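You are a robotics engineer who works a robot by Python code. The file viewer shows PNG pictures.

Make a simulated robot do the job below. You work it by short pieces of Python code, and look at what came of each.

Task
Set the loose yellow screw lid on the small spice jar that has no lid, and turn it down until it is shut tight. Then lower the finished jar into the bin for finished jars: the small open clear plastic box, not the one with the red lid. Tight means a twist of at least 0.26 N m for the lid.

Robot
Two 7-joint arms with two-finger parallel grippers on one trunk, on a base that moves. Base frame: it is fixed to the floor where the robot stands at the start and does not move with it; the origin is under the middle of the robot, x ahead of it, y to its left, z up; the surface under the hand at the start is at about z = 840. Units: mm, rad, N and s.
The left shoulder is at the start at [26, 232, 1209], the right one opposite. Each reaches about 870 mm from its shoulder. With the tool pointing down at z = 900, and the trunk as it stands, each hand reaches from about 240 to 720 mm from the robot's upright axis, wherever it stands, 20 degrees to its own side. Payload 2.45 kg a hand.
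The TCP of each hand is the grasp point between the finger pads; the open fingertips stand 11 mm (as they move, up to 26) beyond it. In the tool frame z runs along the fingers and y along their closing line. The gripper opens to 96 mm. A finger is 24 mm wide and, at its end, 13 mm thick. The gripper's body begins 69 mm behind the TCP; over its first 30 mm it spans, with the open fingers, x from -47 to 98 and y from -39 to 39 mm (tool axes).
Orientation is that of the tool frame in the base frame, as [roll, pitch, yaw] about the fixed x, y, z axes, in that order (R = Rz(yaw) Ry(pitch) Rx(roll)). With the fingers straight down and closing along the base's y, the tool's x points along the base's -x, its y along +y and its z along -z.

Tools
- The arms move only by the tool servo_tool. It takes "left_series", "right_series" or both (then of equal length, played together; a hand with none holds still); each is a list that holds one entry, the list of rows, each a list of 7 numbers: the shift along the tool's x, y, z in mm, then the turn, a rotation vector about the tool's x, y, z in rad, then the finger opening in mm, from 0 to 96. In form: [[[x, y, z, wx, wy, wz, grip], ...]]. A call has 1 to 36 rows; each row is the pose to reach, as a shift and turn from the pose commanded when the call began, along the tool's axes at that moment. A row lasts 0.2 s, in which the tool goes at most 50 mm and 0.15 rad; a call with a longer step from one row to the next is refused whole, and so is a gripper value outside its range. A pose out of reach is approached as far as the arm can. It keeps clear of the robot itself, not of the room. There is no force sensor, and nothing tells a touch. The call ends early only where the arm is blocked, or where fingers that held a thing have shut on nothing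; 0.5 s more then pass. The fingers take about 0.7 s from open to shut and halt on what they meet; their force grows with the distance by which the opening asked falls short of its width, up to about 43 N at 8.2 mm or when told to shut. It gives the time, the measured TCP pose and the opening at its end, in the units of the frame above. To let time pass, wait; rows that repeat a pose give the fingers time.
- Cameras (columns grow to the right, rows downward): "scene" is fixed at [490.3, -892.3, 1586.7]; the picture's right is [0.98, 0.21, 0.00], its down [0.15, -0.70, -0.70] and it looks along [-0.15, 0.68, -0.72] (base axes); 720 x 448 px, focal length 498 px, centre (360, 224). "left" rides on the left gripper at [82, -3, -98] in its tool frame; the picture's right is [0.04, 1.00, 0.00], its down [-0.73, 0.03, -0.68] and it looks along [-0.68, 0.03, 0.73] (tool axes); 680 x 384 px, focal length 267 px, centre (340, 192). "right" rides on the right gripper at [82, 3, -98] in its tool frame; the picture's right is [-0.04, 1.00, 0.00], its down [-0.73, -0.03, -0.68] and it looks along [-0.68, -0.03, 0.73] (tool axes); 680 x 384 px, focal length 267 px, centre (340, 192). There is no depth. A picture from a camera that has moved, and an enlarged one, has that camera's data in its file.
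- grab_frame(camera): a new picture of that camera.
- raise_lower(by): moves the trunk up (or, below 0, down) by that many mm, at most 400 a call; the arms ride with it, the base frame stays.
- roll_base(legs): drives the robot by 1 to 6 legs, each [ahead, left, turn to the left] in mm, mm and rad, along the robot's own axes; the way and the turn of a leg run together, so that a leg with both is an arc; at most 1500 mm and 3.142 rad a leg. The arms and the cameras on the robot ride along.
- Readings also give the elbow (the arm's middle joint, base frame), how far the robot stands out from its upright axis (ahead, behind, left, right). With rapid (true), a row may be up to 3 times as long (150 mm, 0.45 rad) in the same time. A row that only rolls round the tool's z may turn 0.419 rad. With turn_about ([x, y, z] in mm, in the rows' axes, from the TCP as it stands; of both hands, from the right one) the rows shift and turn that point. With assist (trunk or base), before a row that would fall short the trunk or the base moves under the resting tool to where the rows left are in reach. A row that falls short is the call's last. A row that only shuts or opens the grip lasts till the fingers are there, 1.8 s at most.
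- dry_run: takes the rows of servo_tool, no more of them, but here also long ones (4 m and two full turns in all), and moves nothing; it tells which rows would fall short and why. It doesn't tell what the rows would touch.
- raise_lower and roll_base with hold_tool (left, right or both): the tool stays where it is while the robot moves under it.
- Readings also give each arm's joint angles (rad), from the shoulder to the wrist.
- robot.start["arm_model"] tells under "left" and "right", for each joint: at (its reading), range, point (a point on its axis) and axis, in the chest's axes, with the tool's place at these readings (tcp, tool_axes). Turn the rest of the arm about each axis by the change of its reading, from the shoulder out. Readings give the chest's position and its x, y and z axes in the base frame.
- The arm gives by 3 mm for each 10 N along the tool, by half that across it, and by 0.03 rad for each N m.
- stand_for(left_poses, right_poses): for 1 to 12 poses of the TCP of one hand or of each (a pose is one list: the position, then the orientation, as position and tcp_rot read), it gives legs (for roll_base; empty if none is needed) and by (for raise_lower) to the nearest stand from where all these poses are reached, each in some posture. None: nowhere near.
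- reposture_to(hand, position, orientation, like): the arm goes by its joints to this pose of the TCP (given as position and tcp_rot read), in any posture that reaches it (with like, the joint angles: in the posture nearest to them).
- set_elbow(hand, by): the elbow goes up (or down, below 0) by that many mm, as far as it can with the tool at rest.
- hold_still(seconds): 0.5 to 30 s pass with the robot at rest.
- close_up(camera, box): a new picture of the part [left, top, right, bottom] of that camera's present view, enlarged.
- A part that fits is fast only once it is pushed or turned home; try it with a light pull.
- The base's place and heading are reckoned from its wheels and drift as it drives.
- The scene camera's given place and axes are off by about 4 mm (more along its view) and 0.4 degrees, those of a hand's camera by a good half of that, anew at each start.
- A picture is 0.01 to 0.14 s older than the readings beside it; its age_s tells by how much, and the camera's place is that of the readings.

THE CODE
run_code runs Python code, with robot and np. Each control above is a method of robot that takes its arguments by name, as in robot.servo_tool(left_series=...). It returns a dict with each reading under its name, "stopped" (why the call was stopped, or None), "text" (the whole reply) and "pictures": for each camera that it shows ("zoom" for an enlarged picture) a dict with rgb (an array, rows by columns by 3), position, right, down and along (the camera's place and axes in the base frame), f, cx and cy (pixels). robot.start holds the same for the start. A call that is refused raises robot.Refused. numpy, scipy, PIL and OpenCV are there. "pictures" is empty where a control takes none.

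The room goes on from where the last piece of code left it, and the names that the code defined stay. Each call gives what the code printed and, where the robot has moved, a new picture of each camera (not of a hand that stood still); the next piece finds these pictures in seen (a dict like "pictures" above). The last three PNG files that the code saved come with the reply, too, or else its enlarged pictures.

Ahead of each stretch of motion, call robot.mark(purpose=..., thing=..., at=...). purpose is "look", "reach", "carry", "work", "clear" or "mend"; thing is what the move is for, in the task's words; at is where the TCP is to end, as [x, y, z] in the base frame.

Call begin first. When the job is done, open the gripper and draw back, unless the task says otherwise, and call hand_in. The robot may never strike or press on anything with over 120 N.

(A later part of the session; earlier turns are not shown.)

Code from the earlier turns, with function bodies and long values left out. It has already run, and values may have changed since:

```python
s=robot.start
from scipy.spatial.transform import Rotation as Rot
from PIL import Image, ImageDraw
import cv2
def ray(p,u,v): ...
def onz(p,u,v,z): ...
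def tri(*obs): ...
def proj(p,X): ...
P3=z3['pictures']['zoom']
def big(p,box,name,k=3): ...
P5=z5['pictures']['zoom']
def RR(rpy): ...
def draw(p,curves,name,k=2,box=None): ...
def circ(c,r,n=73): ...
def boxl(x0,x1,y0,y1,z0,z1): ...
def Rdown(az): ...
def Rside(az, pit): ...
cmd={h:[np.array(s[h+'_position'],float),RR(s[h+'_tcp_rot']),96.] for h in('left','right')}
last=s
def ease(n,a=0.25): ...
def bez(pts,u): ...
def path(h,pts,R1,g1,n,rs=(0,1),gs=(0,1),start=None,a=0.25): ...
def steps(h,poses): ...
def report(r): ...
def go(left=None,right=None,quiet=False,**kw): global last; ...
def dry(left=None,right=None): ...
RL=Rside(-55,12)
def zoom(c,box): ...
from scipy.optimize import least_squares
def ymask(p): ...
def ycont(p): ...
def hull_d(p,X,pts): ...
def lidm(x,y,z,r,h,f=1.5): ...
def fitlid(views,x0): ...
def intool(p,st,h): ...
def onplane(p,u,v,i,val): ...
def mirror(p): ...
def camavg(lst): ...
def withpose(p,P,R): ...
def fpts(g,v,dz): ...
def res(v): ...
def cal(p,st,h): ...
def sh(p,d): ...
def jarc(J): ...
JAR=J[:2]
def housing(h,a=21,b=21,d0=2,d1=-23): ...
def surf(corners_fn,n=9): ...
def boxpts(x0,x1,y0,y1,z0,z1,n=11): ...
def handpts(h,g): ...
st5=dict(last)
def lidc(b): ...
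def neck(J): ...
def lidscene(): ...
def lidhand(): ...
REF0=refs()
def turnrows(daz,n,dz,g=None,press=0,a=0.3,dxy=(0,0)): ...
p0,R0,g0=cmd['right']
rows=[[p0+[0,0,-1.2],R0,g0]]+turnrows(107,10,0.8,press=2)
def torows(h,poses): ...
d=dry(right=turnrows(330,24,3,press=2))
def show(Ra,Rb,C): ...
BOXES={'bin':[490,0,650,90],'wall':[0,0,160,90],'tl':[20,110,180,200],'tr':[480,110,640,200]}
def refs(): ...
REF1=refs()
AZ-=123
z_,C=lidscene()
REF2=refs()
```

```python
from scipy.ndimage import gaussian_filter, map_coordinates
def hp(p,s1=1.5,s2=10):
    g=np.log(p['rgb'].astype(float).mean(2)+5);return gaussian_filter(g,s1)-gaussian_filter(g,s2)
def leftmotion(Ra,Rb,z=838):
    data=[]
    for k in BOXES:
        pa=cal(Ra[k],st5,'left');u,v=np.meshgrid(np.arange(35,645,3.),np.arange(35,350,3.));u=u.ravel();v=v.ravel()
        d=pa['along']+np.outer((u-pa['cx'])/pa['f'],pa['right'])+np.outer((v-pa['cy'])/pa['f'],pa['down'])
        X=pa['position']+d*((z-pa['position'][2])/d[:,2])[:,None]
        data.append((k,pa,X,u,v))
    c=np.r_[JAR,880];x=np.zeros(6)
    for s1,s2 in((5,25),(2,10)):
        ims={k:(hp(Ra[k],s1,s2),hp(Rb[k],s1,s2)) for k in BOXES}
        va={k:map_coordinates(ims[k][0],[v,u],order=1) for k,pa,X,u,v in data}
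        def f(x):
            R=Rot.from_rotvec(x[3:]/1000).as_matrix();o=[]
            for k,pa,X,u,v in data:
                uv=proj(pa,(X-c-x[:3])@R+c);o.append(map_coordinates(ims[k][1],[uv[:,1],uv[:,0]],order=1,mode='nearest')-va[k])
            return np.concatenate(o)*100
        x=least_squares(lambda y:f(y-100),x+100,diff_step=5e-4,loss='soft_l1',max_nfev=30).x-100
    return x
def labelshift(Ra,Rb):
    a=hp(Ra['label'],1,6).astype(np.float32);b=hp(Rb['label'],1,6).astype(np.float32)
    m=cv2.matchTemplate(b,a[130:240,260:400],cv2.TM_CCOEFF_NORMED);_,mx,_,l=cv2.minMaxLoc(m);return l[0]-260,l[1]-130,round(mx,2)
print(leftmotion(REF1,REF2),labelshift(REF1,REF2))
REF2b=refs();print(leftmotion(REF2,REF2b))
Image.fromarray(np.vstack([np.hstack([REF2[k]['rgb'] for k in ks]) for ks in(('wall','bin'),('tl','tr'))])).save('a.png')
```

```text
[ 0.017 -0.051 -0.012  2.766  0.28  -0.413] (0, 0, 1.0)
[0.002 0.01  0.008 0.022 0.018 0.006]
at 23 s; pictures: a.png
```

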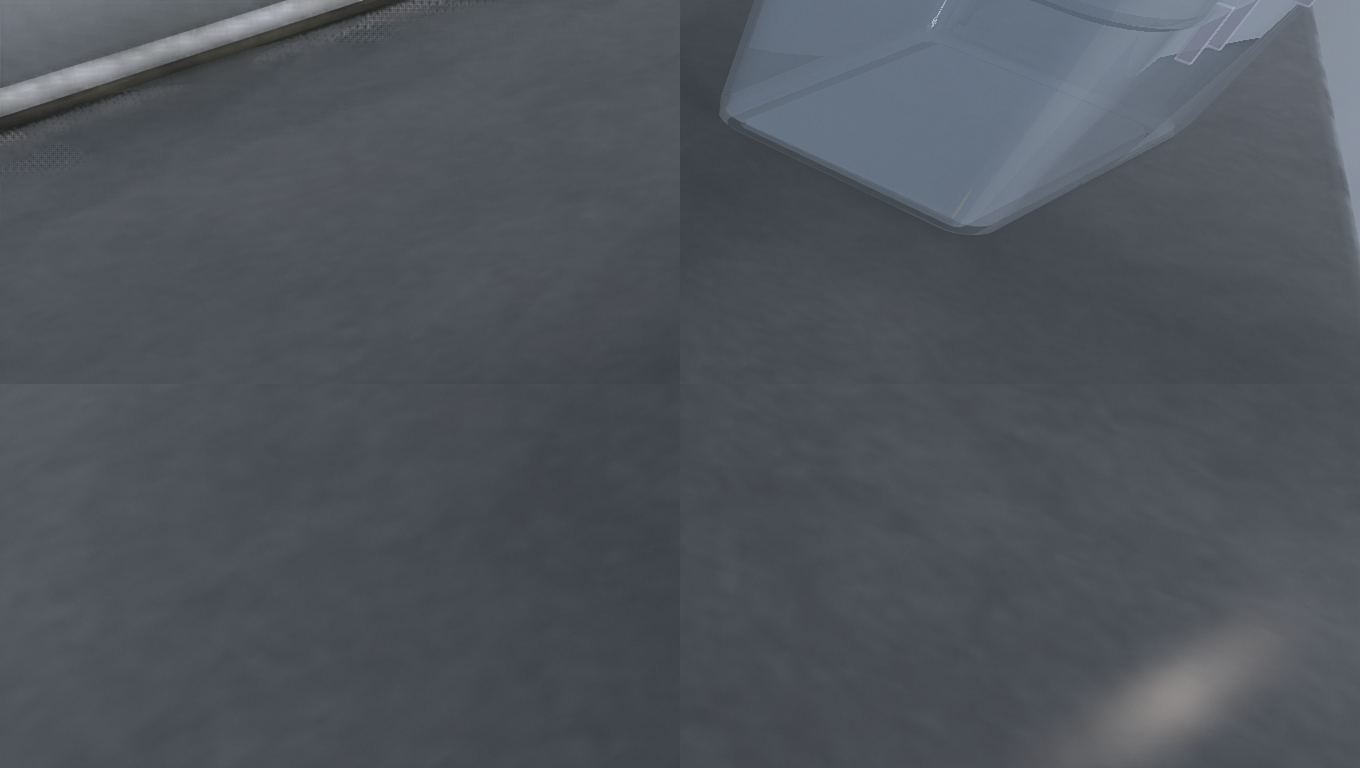

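```python
log=[]
def step(daz,n=3,dz=None,g=None):
    global AZ
    r=go(right=turnrows(daz,n,daz/360*3.0 if dz is None else dz,g=g,a=0.2),quiet=True);AZ-=daz
    R_=refs();m=leftmotion(REF2,R_);ls=labelshift(REF2,R_)
    e=1000*Rot.from_matrix(RR(r['right_tcp_rot'])@cmd['right'][1].T).as_rotvec()
    print('AZ',AZ,'left',m,'label',ls,'right err',e,np.array(r['right_position'])-cmd['right'][0],'q7',r['right_joint angles'][6],'grips',r['right_grip_width'],r['left_grip_width'],r['stopped'])
    log.append((AZ,R_,m,r));return m,ls,e,r
for i in range(4):
    m,ls,e,r=step(26)
    if m[5]<-2.5 or abs(ls[0])>2 or e[2]>6 or r['stopped']:break
Image.fromarray(np.vstack([np.hstack([R_[k]['rgb'] for k in('lid','side')]) for R_ in([REF2]+[l[1] for l in log])[-2:]])).save('c.png')
```

```text
AZ -24.0 left [-0.01   0.058  0.032  1.782  0.753 -6.033] label (0, 0, 1.0) right err [-1.148  3.795 -0.117] [-3.288 -0.626  1.517] q7 1.51 grips 38.3 42.2 None
at 24 s; pictures: scene, right, c.png
```

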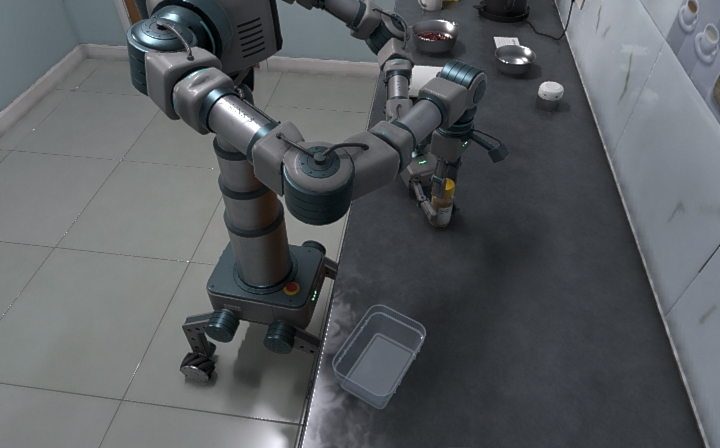

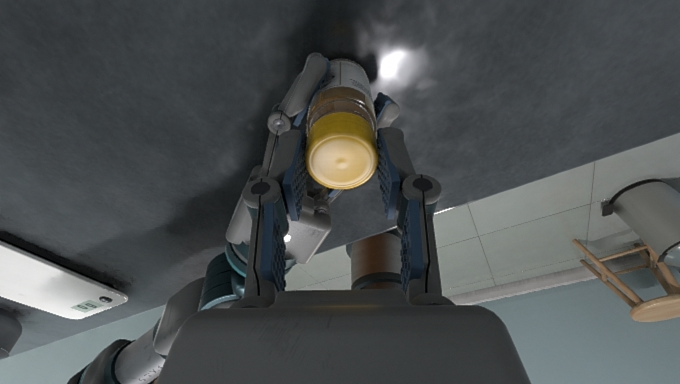

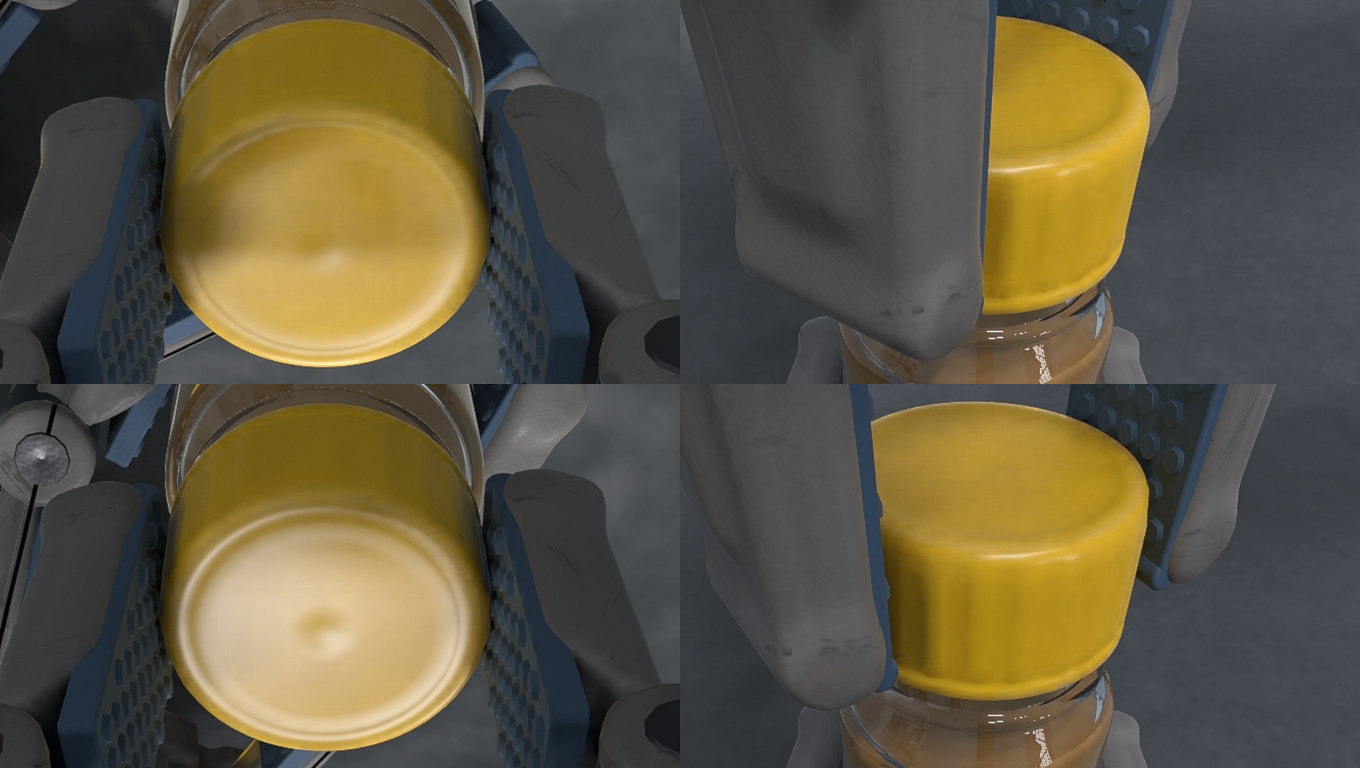

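```python
m,ls,e,r=step(10,n=2)
Image.fromarray(np.vstack([np.hstack([R_[k]['rgb'] for k in('lid','side')]) for R_ in([REF2]+[l[1] for l in log])[-2:]])).save('c.png')
report(r)
```

```text
AZ -34.0 left [  0.001   0.08   -0.003   1.944  -0.138 -12.718] label (0, 0, 1.0) right err [-1.596  2.275  5.413] [-3.288 -0.626  1.5  ] q7 1.677 grips 38.3 42.2 None
t 24.7 stopped None
left [ 496.6 -125.5  880.8] err [-0.043  0.269 -0.032] roterr mrad [  0.335   1.902 -19.517] grip 42.2 q [0.995, 0.393, -1.66, 1.66, -0.651, -0.386, -1.433] elbow [297.1, 337.0, 1019.9]
right [ 498.6 -127.1  953.2] err [-3.288 -0.626  1.5  ] roterr mrad [-1.596  2.275  5.413] grip 38.3 q [1.344, 0.572, -1.358, 1.696, -1.775, 1.669, 1.677] elbow [323.2, -392.1, 1137.5]
at 25 s; pictures: scene, right, c.png
```

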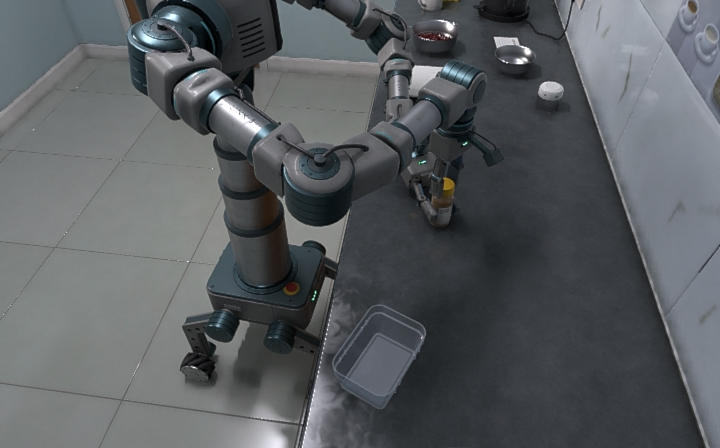

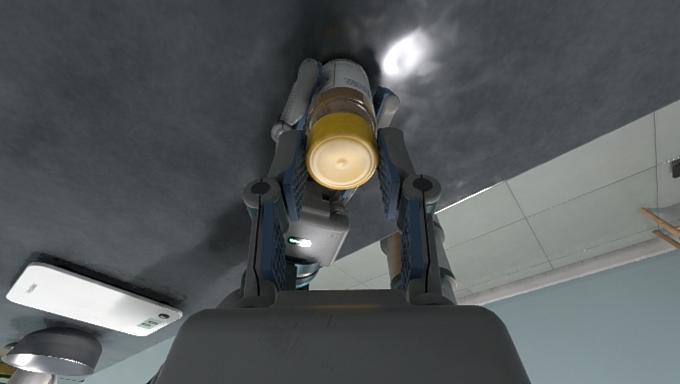

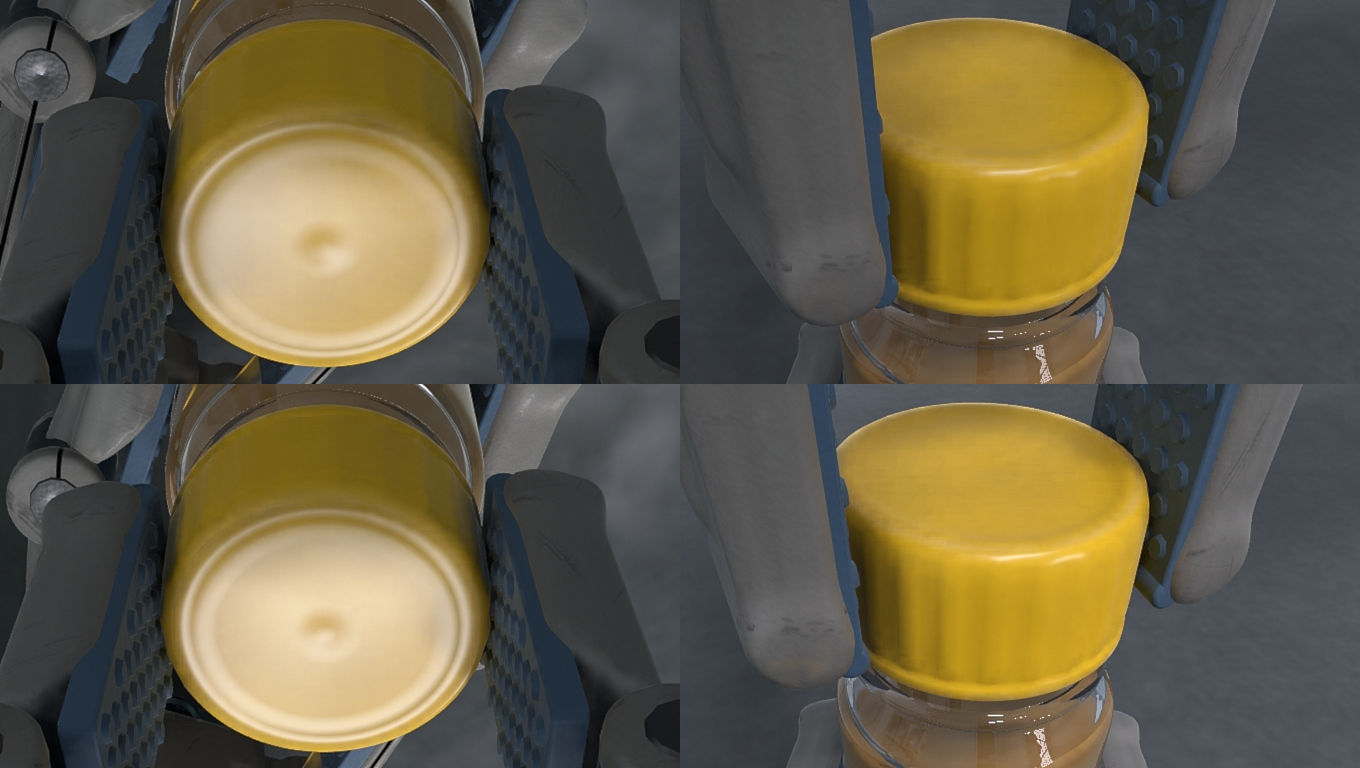

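```python
m,ls,e,r=step(5,n=2)
report(r)
Image.fromarray(np.vstack([np.hstack([R_[k]['rgb'] for k in('lid','side')]) for R_ in([REF2]+[l[1] for l in log])[-2:]])).save('c.png')
# bin: refit with corrected cameras
P3s=sh(P3,np.array([2.2,6,0]));P5c=cal(P5,s,'right')
for nm,pp in(('cal',P5c),('cal+sh',sh(P5c,np.array([-3.2,-1.6,0])))):
    T=[tri((P3s,*a),(pp,*b)) for a,b in [((354,162),(948/2,228/2)),((467,220),(884/2,466/2)),((243,322),(490/2,96/2)),((496,207),(803/2,612/2)),((411,349),(462/2,528/2)),((313,106),(911/2,258/2)),((222,236),(515/2,142/2))]]
    print(nm,np.array([np.r_[t[0],t[1][0]] for t in T]),'centre',np.mean([t[0] for t in T[3:]],0),(T[1][0]+T[2][0])/2)
```

```text
AZ -39.0 left [ -0.124   0.138  -0.003   1.741  -1.811 -13.646] label (0, 0, 1.0) right err [0.482 4.742 8.684] [-3.088 -0.626  1.442] q7 1.761 grips 38.3 42.2 None
t 25.4 stopped None
left [ 496.6 -125.4  880.8] err [-0.043  0.369 -0.032] roterr mrad [  1.275   2.301 -18.538] grip 42.2 q [0.993, 0.393, -1.66, 1.66, -0.653, -0.384, -1.433] elbow [297.1, 337.0, 1019.9]
right [ 498.8 -127.1  953.1] err [-3.088 -0.626  1.442] roterr mrad [0.482 4.742 8.684] grip 38.3 q [1.34, 0.569, -1.351, 1.693, -1.777, 1.674, 1.761] elbow [324.7, -389.3, 1137.4]
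cal [[ 426.265 -433.645  840.612    0.383]
 [ 486.558 -453.602  842.313    0.836]
 [ 391.723 -529.948  844.457    1.123]
 [ 498.386 -471.122  887.374    0.013]
 [ 471.803 -546.467  887.354    0.237]
 [ 406.724 -439.441  893.443    0.277]
 [ 380.73  -514.129  892.283    0.382]] centre [ 439.41  -492.79   890.114] [ 439.141 -491.775  843.385]
cal+sh [[ 425.028 -434.296  839.485    2.03 ]
 [ 485.478 -454.336  841.237    0.757]
 [ 390.263 -530.803  843.932    2.873]
 [ 497.353 -471.948  886.453    1.583]
 [ 470.548 -547.428  886.769    1.442]
 [ 405.474 -440.12   892.394    1.37 ]
 [ 379.29  -514.981  891.719    1.359]] centre [ 438.166 -493.619  889.334] [ 437.87  -492.57   842.584]
at 25 s; pictures: scene, right, c.png
```

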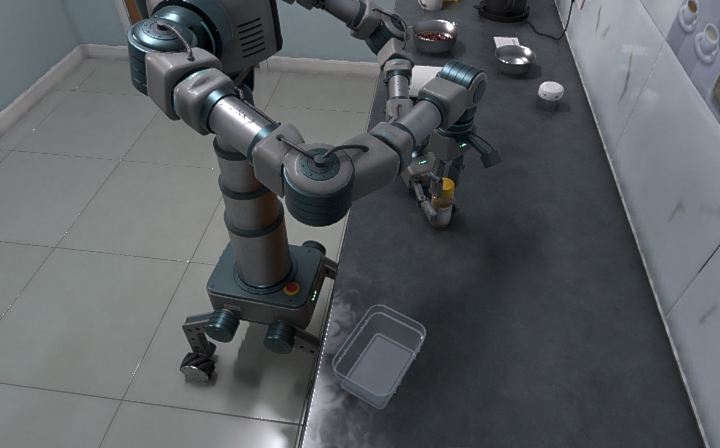

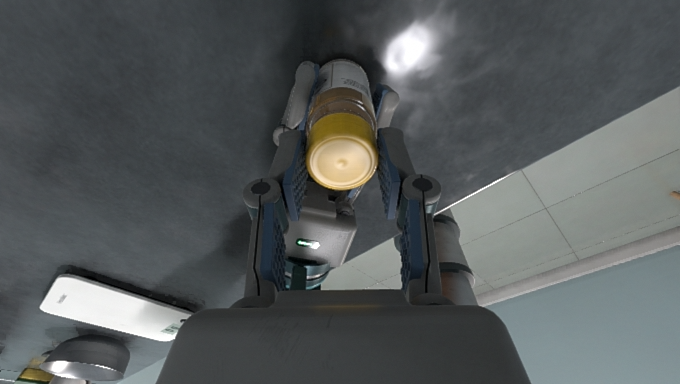

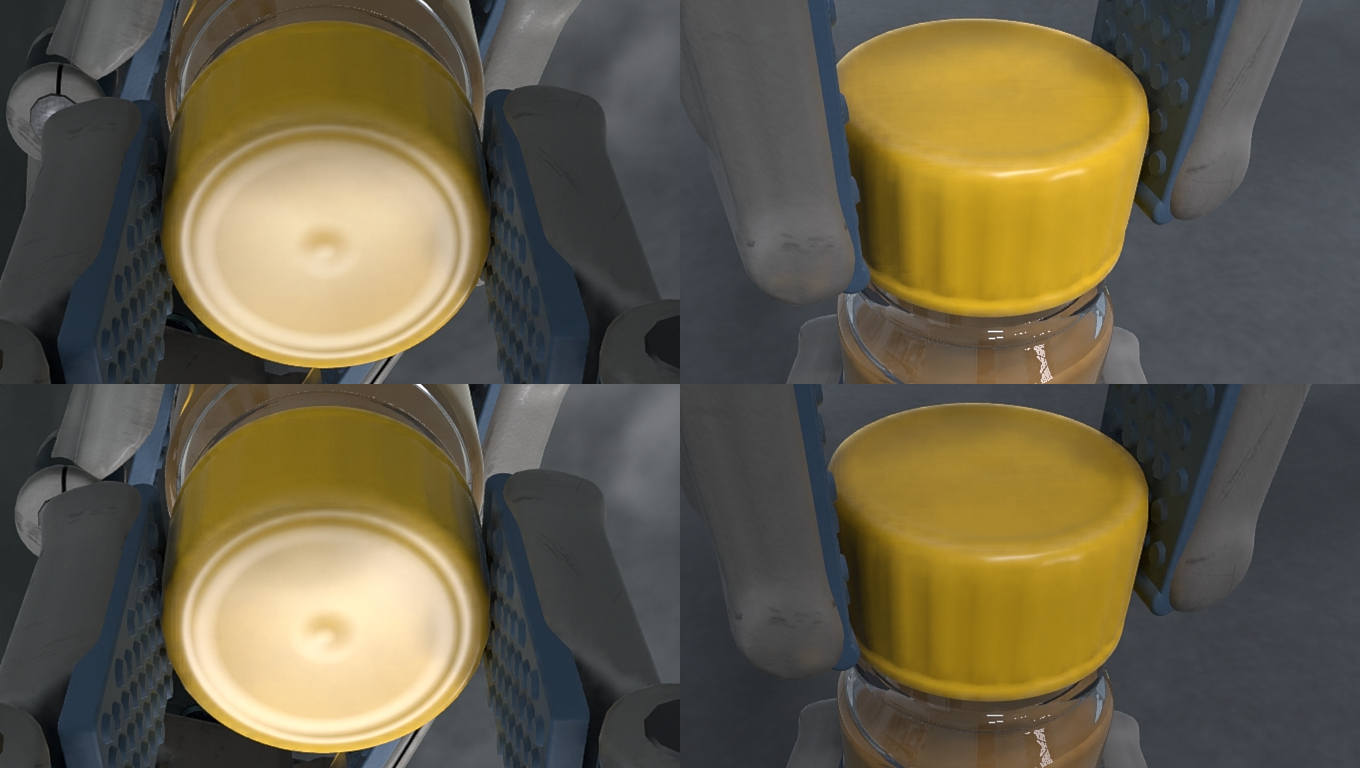

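```python
BIN=np.array([439.0,-492.3])
p0,R0,g0=cmd['left']
Lb=p0-105*RL[:,2]+[0,0,20]
pl=[[p0,R0,g] for g in(50,66)]+path('left',[p0-60*RL[:,2],Lb],None,80,7,gs=(0,0.15),start=[p0,R0,72],a=0.4)
q0=cmd['right'][0].copy();off=np.array([2.5,0.6])
Bt=np.r_[BIN+off,972]
prr=path('right',[q0+[0,0,130],[490,-230,1080],np.r_[BIN+off,1130],np.r_[BIN+off,1090],Bt],None,None,22,a=0.3)
for a in prr:print(a[0],'jar bottom',round(a[0][2]-114))
print(steps('right',prr))
d=dry(left=pl);d2=dry(right=prr)
if 'every row' in d['text'] and 'every row' in d2['text']:
    robot.mark(purpose='clear',thing='small spice jar',at=[float(x) for x in Lb])
    r=go(left=pl)
    C=zoom('scene',[385,150,505,235])
```

```text
[ 501.887 -126.477  952.302] jar bottom 838
[ 501.88  -126.537  956.593] jar bottom 843
[ 501.807 -127.149  967.329] jar bottom 853
[ 501.433 -130.136  985.664] jar bottom 872
[ 500.166 -139.622 1009.827] jar bottom 896
[ 497.326 -159.557 1033.892] jar bottom 920
[ 493.152 -187.351 1052.491] jar bottom 938
[ 488.341 -218.174 1065.727] jar bottom 952
[ 483.189 -250.259 1075.399] jar bottom 961
[ 477.818 -282.971 1082.533] jar bottom 969
[ 472.287 -316.045 1087.575] jar bottom 974
[ 466.628 -349.344 1090.576] jar bottom 977
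[ 460.868 -382.752 1091.177] jar bottom 977
[ 455.053 -416.024 1088.361] jar bottom 974
[ 449.352 -448.21  1079.639] jar bottom 966
[ 444.557 -474.916 1060.115] jar bottom 946
[ 442.217 -487.793 1031.784] jar bottom 918
[ 441.611 -491.099 1006.031] jar bottom 892
[ 441.51  -491.648  987.53 ] jar bottom 874
[ 441.5   -491.698  976.857] jar bottom 863
[ 441.5   -491.7    972.623] jar bottom 859
[ 441.5 -491.7  972. ] jar bottom 858
(np.float64(33.91049066929217), 0.0)
every row is in reach
every row is in reach
t 28.8 stopped None
left [437.8 -40.8 924.8] err [0.066 0.838 2.138] roterr mrad [ 0.372 -1.661  1.358] grip 79.7 q [1.042, 0.688, -1.721, 2.059, -0.59, -0.504, -1.506] elbow [264.8, 427.5, 1054.8]
right [ 499.7 -126.5  953.5] err [-2.188 -0.026  1.842] roterr mrad [-2.434  5.861 -8.313] grip 38.3 q [1.34, 0.567, -1.351, 1.688, -1.778, 1.676, 1.775] elbow [323.3, -390.3, 1137.5]
at 29 s; pictures: scene, left, 132_zoom.png
```

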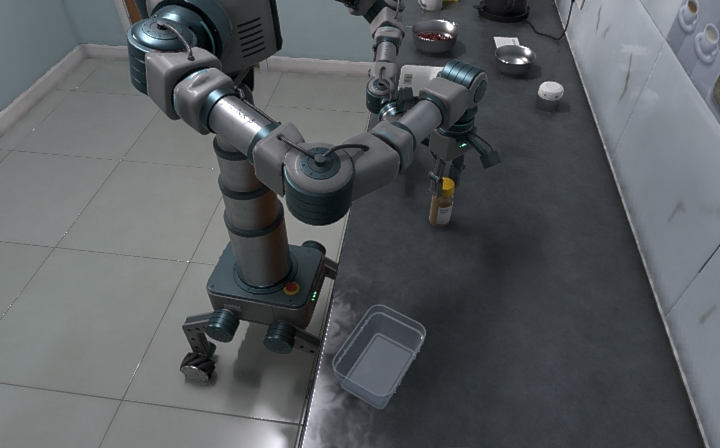

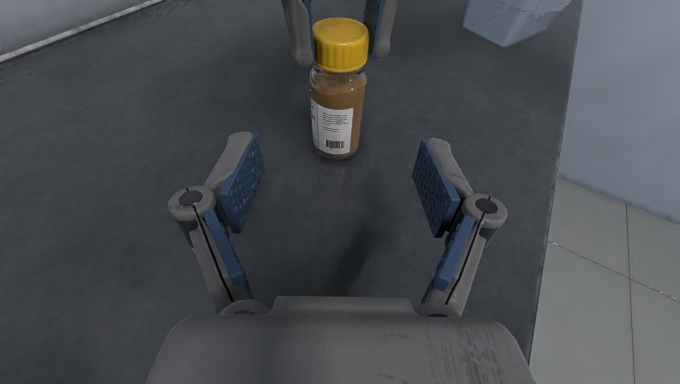

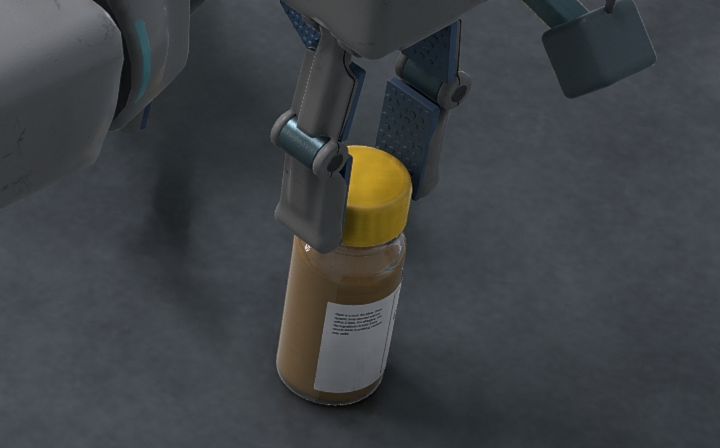

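```python
Bt=np.r_[BIN+off,965]
prr=path('right',[q0+[0,0,125],[490,-230,1070],np.r_[BIN+off,1110],np.r_[BIN+off,1080],Bt],None,None,22,a=0.3)
print(steps('right',prr),[ (round(a[0][1]),round(a[0][2]-115)) for a in prr[11:18]])
h0=lidhand()
robot.mark(purpose='carry',thing='finished jar',at=[439,-492,955])
r=go(right=prr);st8=dict(last)
print(h0,lidhand())
C8=zoom('scene',[320,280,450,415]);A8=zoom('right',[230,0,450,125]);B8=zoom('left',[455,0,585,73])
```

```text
(np.float64(33.193557239677446), 0.0) [(-349, 963), (-382, 964), (-415, 961), (-446, 953), (-474, 935), (-488, 908), (-491, 883)]
t 33.4 stopped None
left [437.4 -42.  924.9] err [-0.334 -0.362  2.238] roterr mrad [ 0.608 -2.002  2.315] grip 79.7 q [1.042, 0.691, -1.719, 2.059, -0.59, -0.501, -1.503] elbow [264.4, 428.6, 1055.1]
right [ 435.5 -492.   964.5] err [-6.  -0.3 -0.5] roterr mrad [-0.885  4.596 -8.316] grip 38.3 q [1.274, 1.361, -1.283, 1.696, -1.642, 1.552, 1.014] elbow [124.4, -565.4, 1186.0]
[ -2.153  -0.236 -33.527  19.915] [ -1.439  -0.131 -32.141  19.112]
at 33 s; pictures: scene, right, 137_zoom.png, 138_zoom.png, 139_zoom.png
```

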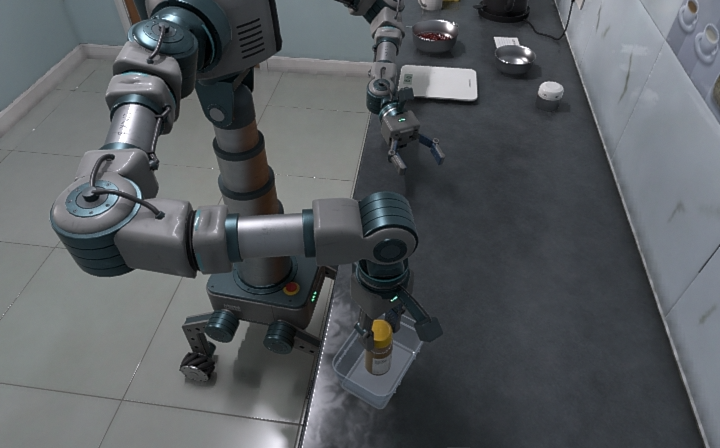

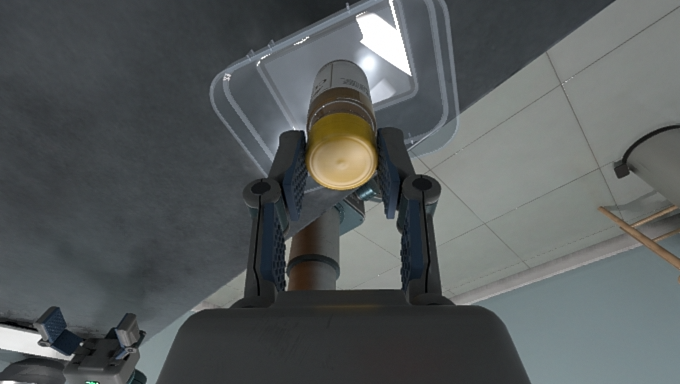

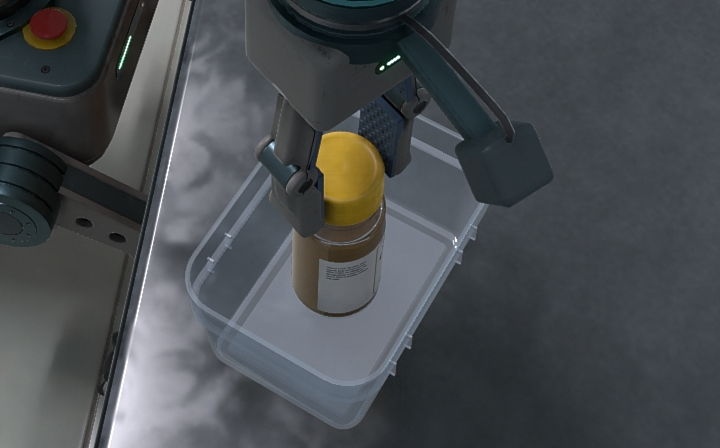

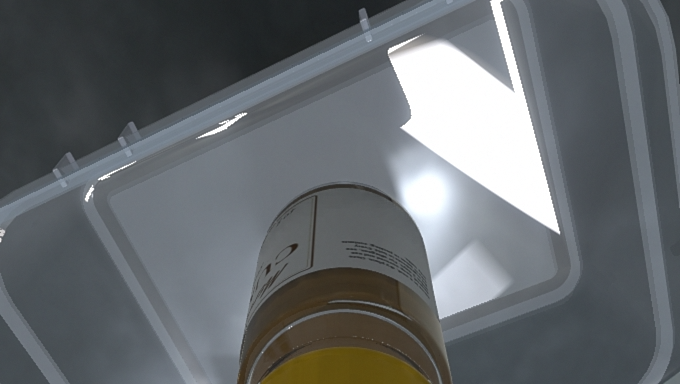

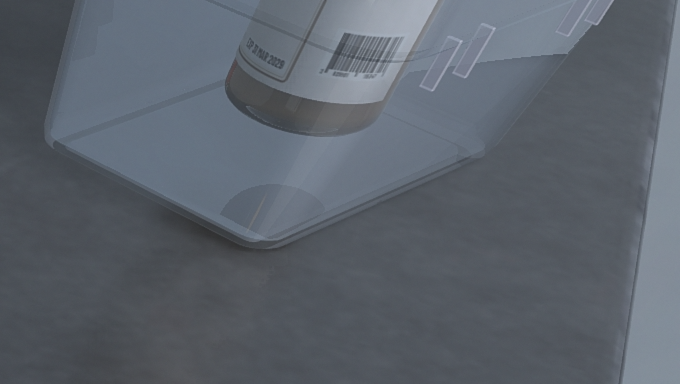

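```python
p0=cmd['right'][0].copy()
r=go(right=path('right',[p0+[1,0,-10.5]],None,None,4,a=0.4));st9=dict(last)
C9=zoom('scene',[320,280,450,415]);A9=zoom('right',[230,0,450,125]);B9=zoom('left',[455,0,585,73])
def tshift(a,b,box):
    a=hp(a,1,6).astype(np.float32);b=hp(b,1,6).astype(np.float32)
    m=cv2.matchTemplate(b,a[box[1]:box[3],box[0]:box[2]],cv2.TM_CCOEFF_NORMED);_,mx,_,l=cv2.minMaxLoc(m);return l[0]-box[0],l[1]-box[1],round(mx,2)
Bc=cal(B8,st8,'left')
print('barcode',tshift(B8,B9,(325,30,400,80)),'bin',tshift(B8,B9,(30,100,110,180)),'px per 10.5 mm',np.diff(proj(Bc,[[425,-474,867],[426,-474,856.5]]),axis=0))
```

```text
t 34.4 stopped None
left [437.2 -41.9 925. ] err [-0.534 -0.262  2.338] roterr mrad [ 0.608 -2.002  2.315] grip 79.7 q [1.042, 0.691, -1.719, 2.059, -0.59, -0.501, -1.503] elbow [264.4, 428.6, 1055.1]
right [ 436.8 -492.9  954.9] err [-5.7 -1.2  0.4] roterr mrad [ 0.662  3.331 -7.319] grip 38.3 q [1.257, 1.358, -1.29, 1.688, -1.649, 1.527, 1.011] elbow [123.1, -563.0, 1179.7]
barcode (-27, 37, 0.86) bin (0, 0, 0.97) px per 10.5 mm [[-26.301  41.253]]
at 34 s; pictures: scene, right, 142_zoom.png, 143_zoom.png, 144_zoom.png
```

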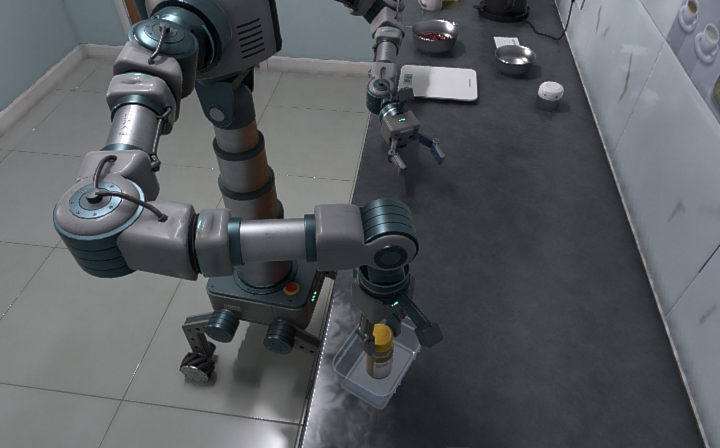

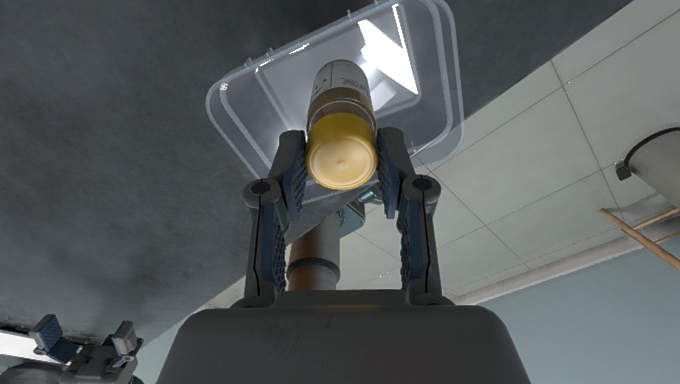

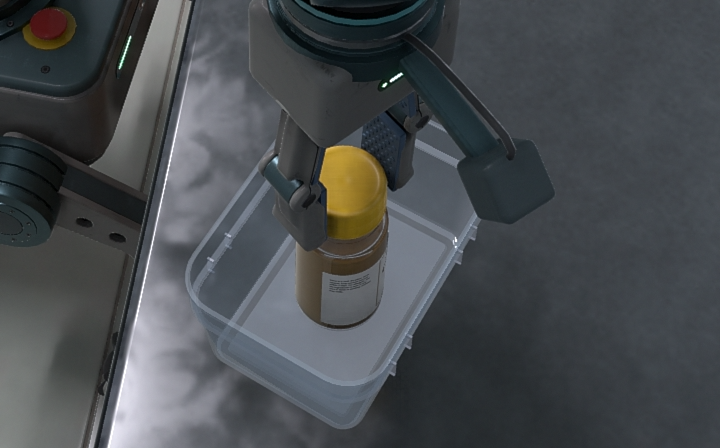

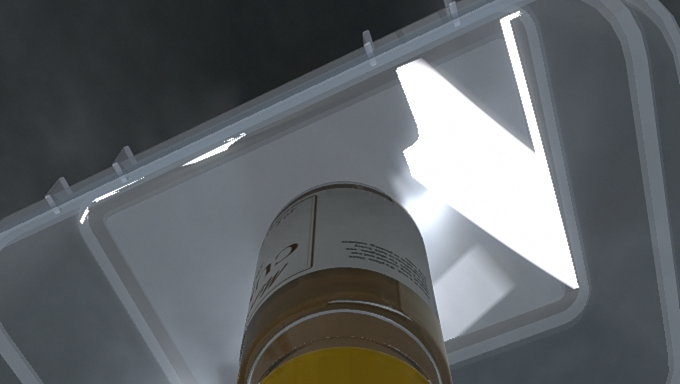

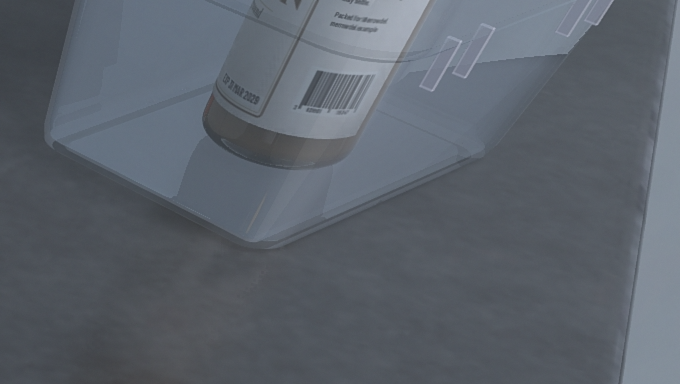

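```python
p0,R0,g0=cmd['right']
end=p0+[-25,25,135]
rows=[[p0,R0,g] for g in(46,60)]+path('right',[p0+[0,0,90],end],None,80,7,gs=(0,0.3),start=[p0,R0,68],a=0.4)
robot.mark(purpose='clear',thing='finished jar',at=[float(x) for x in end])
r=go(right=rows)
C10=zoom('scene',[320,290,450,415]);A10=zoom('right',[240,0,440,113]);B10=zoom('left',[440,0,600,90])
```

```text
t 37.1 stopped None
left [437.4 -42.1 924.7] err [-0.334 -0.462  2.038] roterr mrad [ 0.372 -1.661  1.358] grip 79.7 q [1.037, 0.689, -1.717, 2.053, -0.597, -0.497, -1.499] elbow [264.9, 424.9, 1057.7]
right [ 412.2 -467.9 1088.7] err [-5.3 -1.2 -0.8] roterr mrad [ 0.662  3.331 -7.319] grip 79.4 q [1.482, 1.379, -1.178, 1.806, -1.529, 1.848, 1.117] elbow [118.3, -564.1, 1210.3]
at 37 s; pictures: scene, right, 147_zoom.png, 148_zoom.png, 149_zoom.png
```

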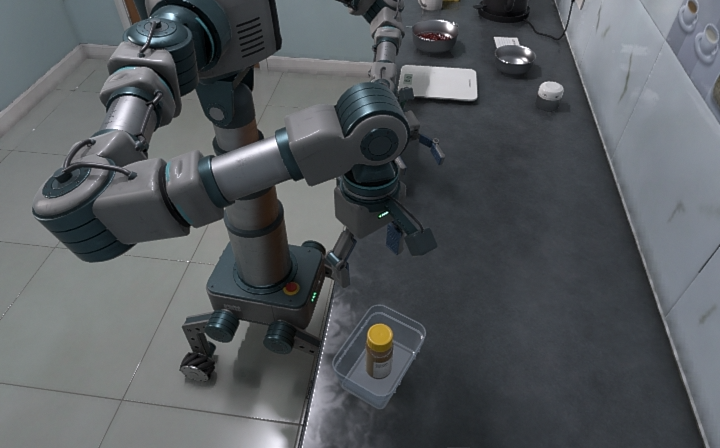

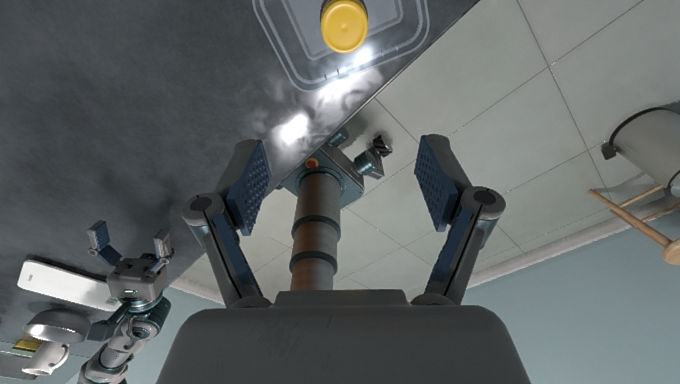

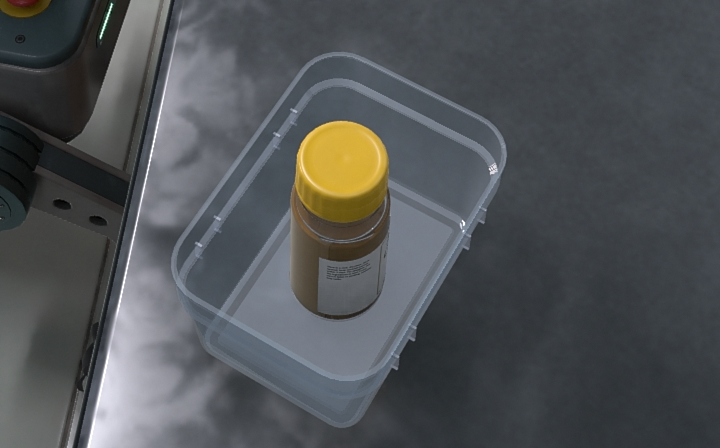

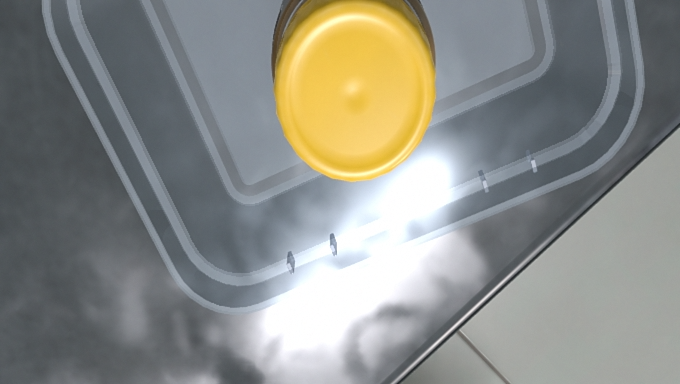

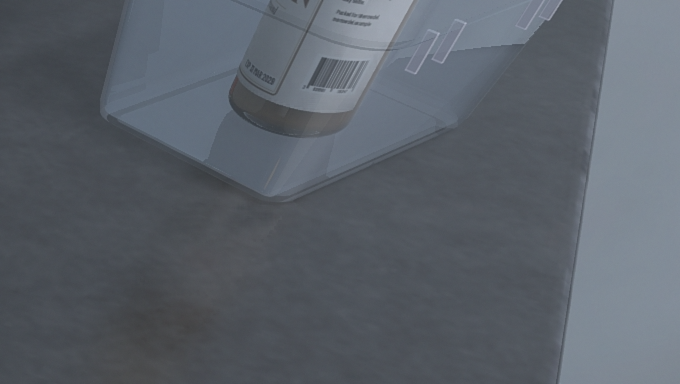

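Request:
hand_in()

```text
Handed in.
```

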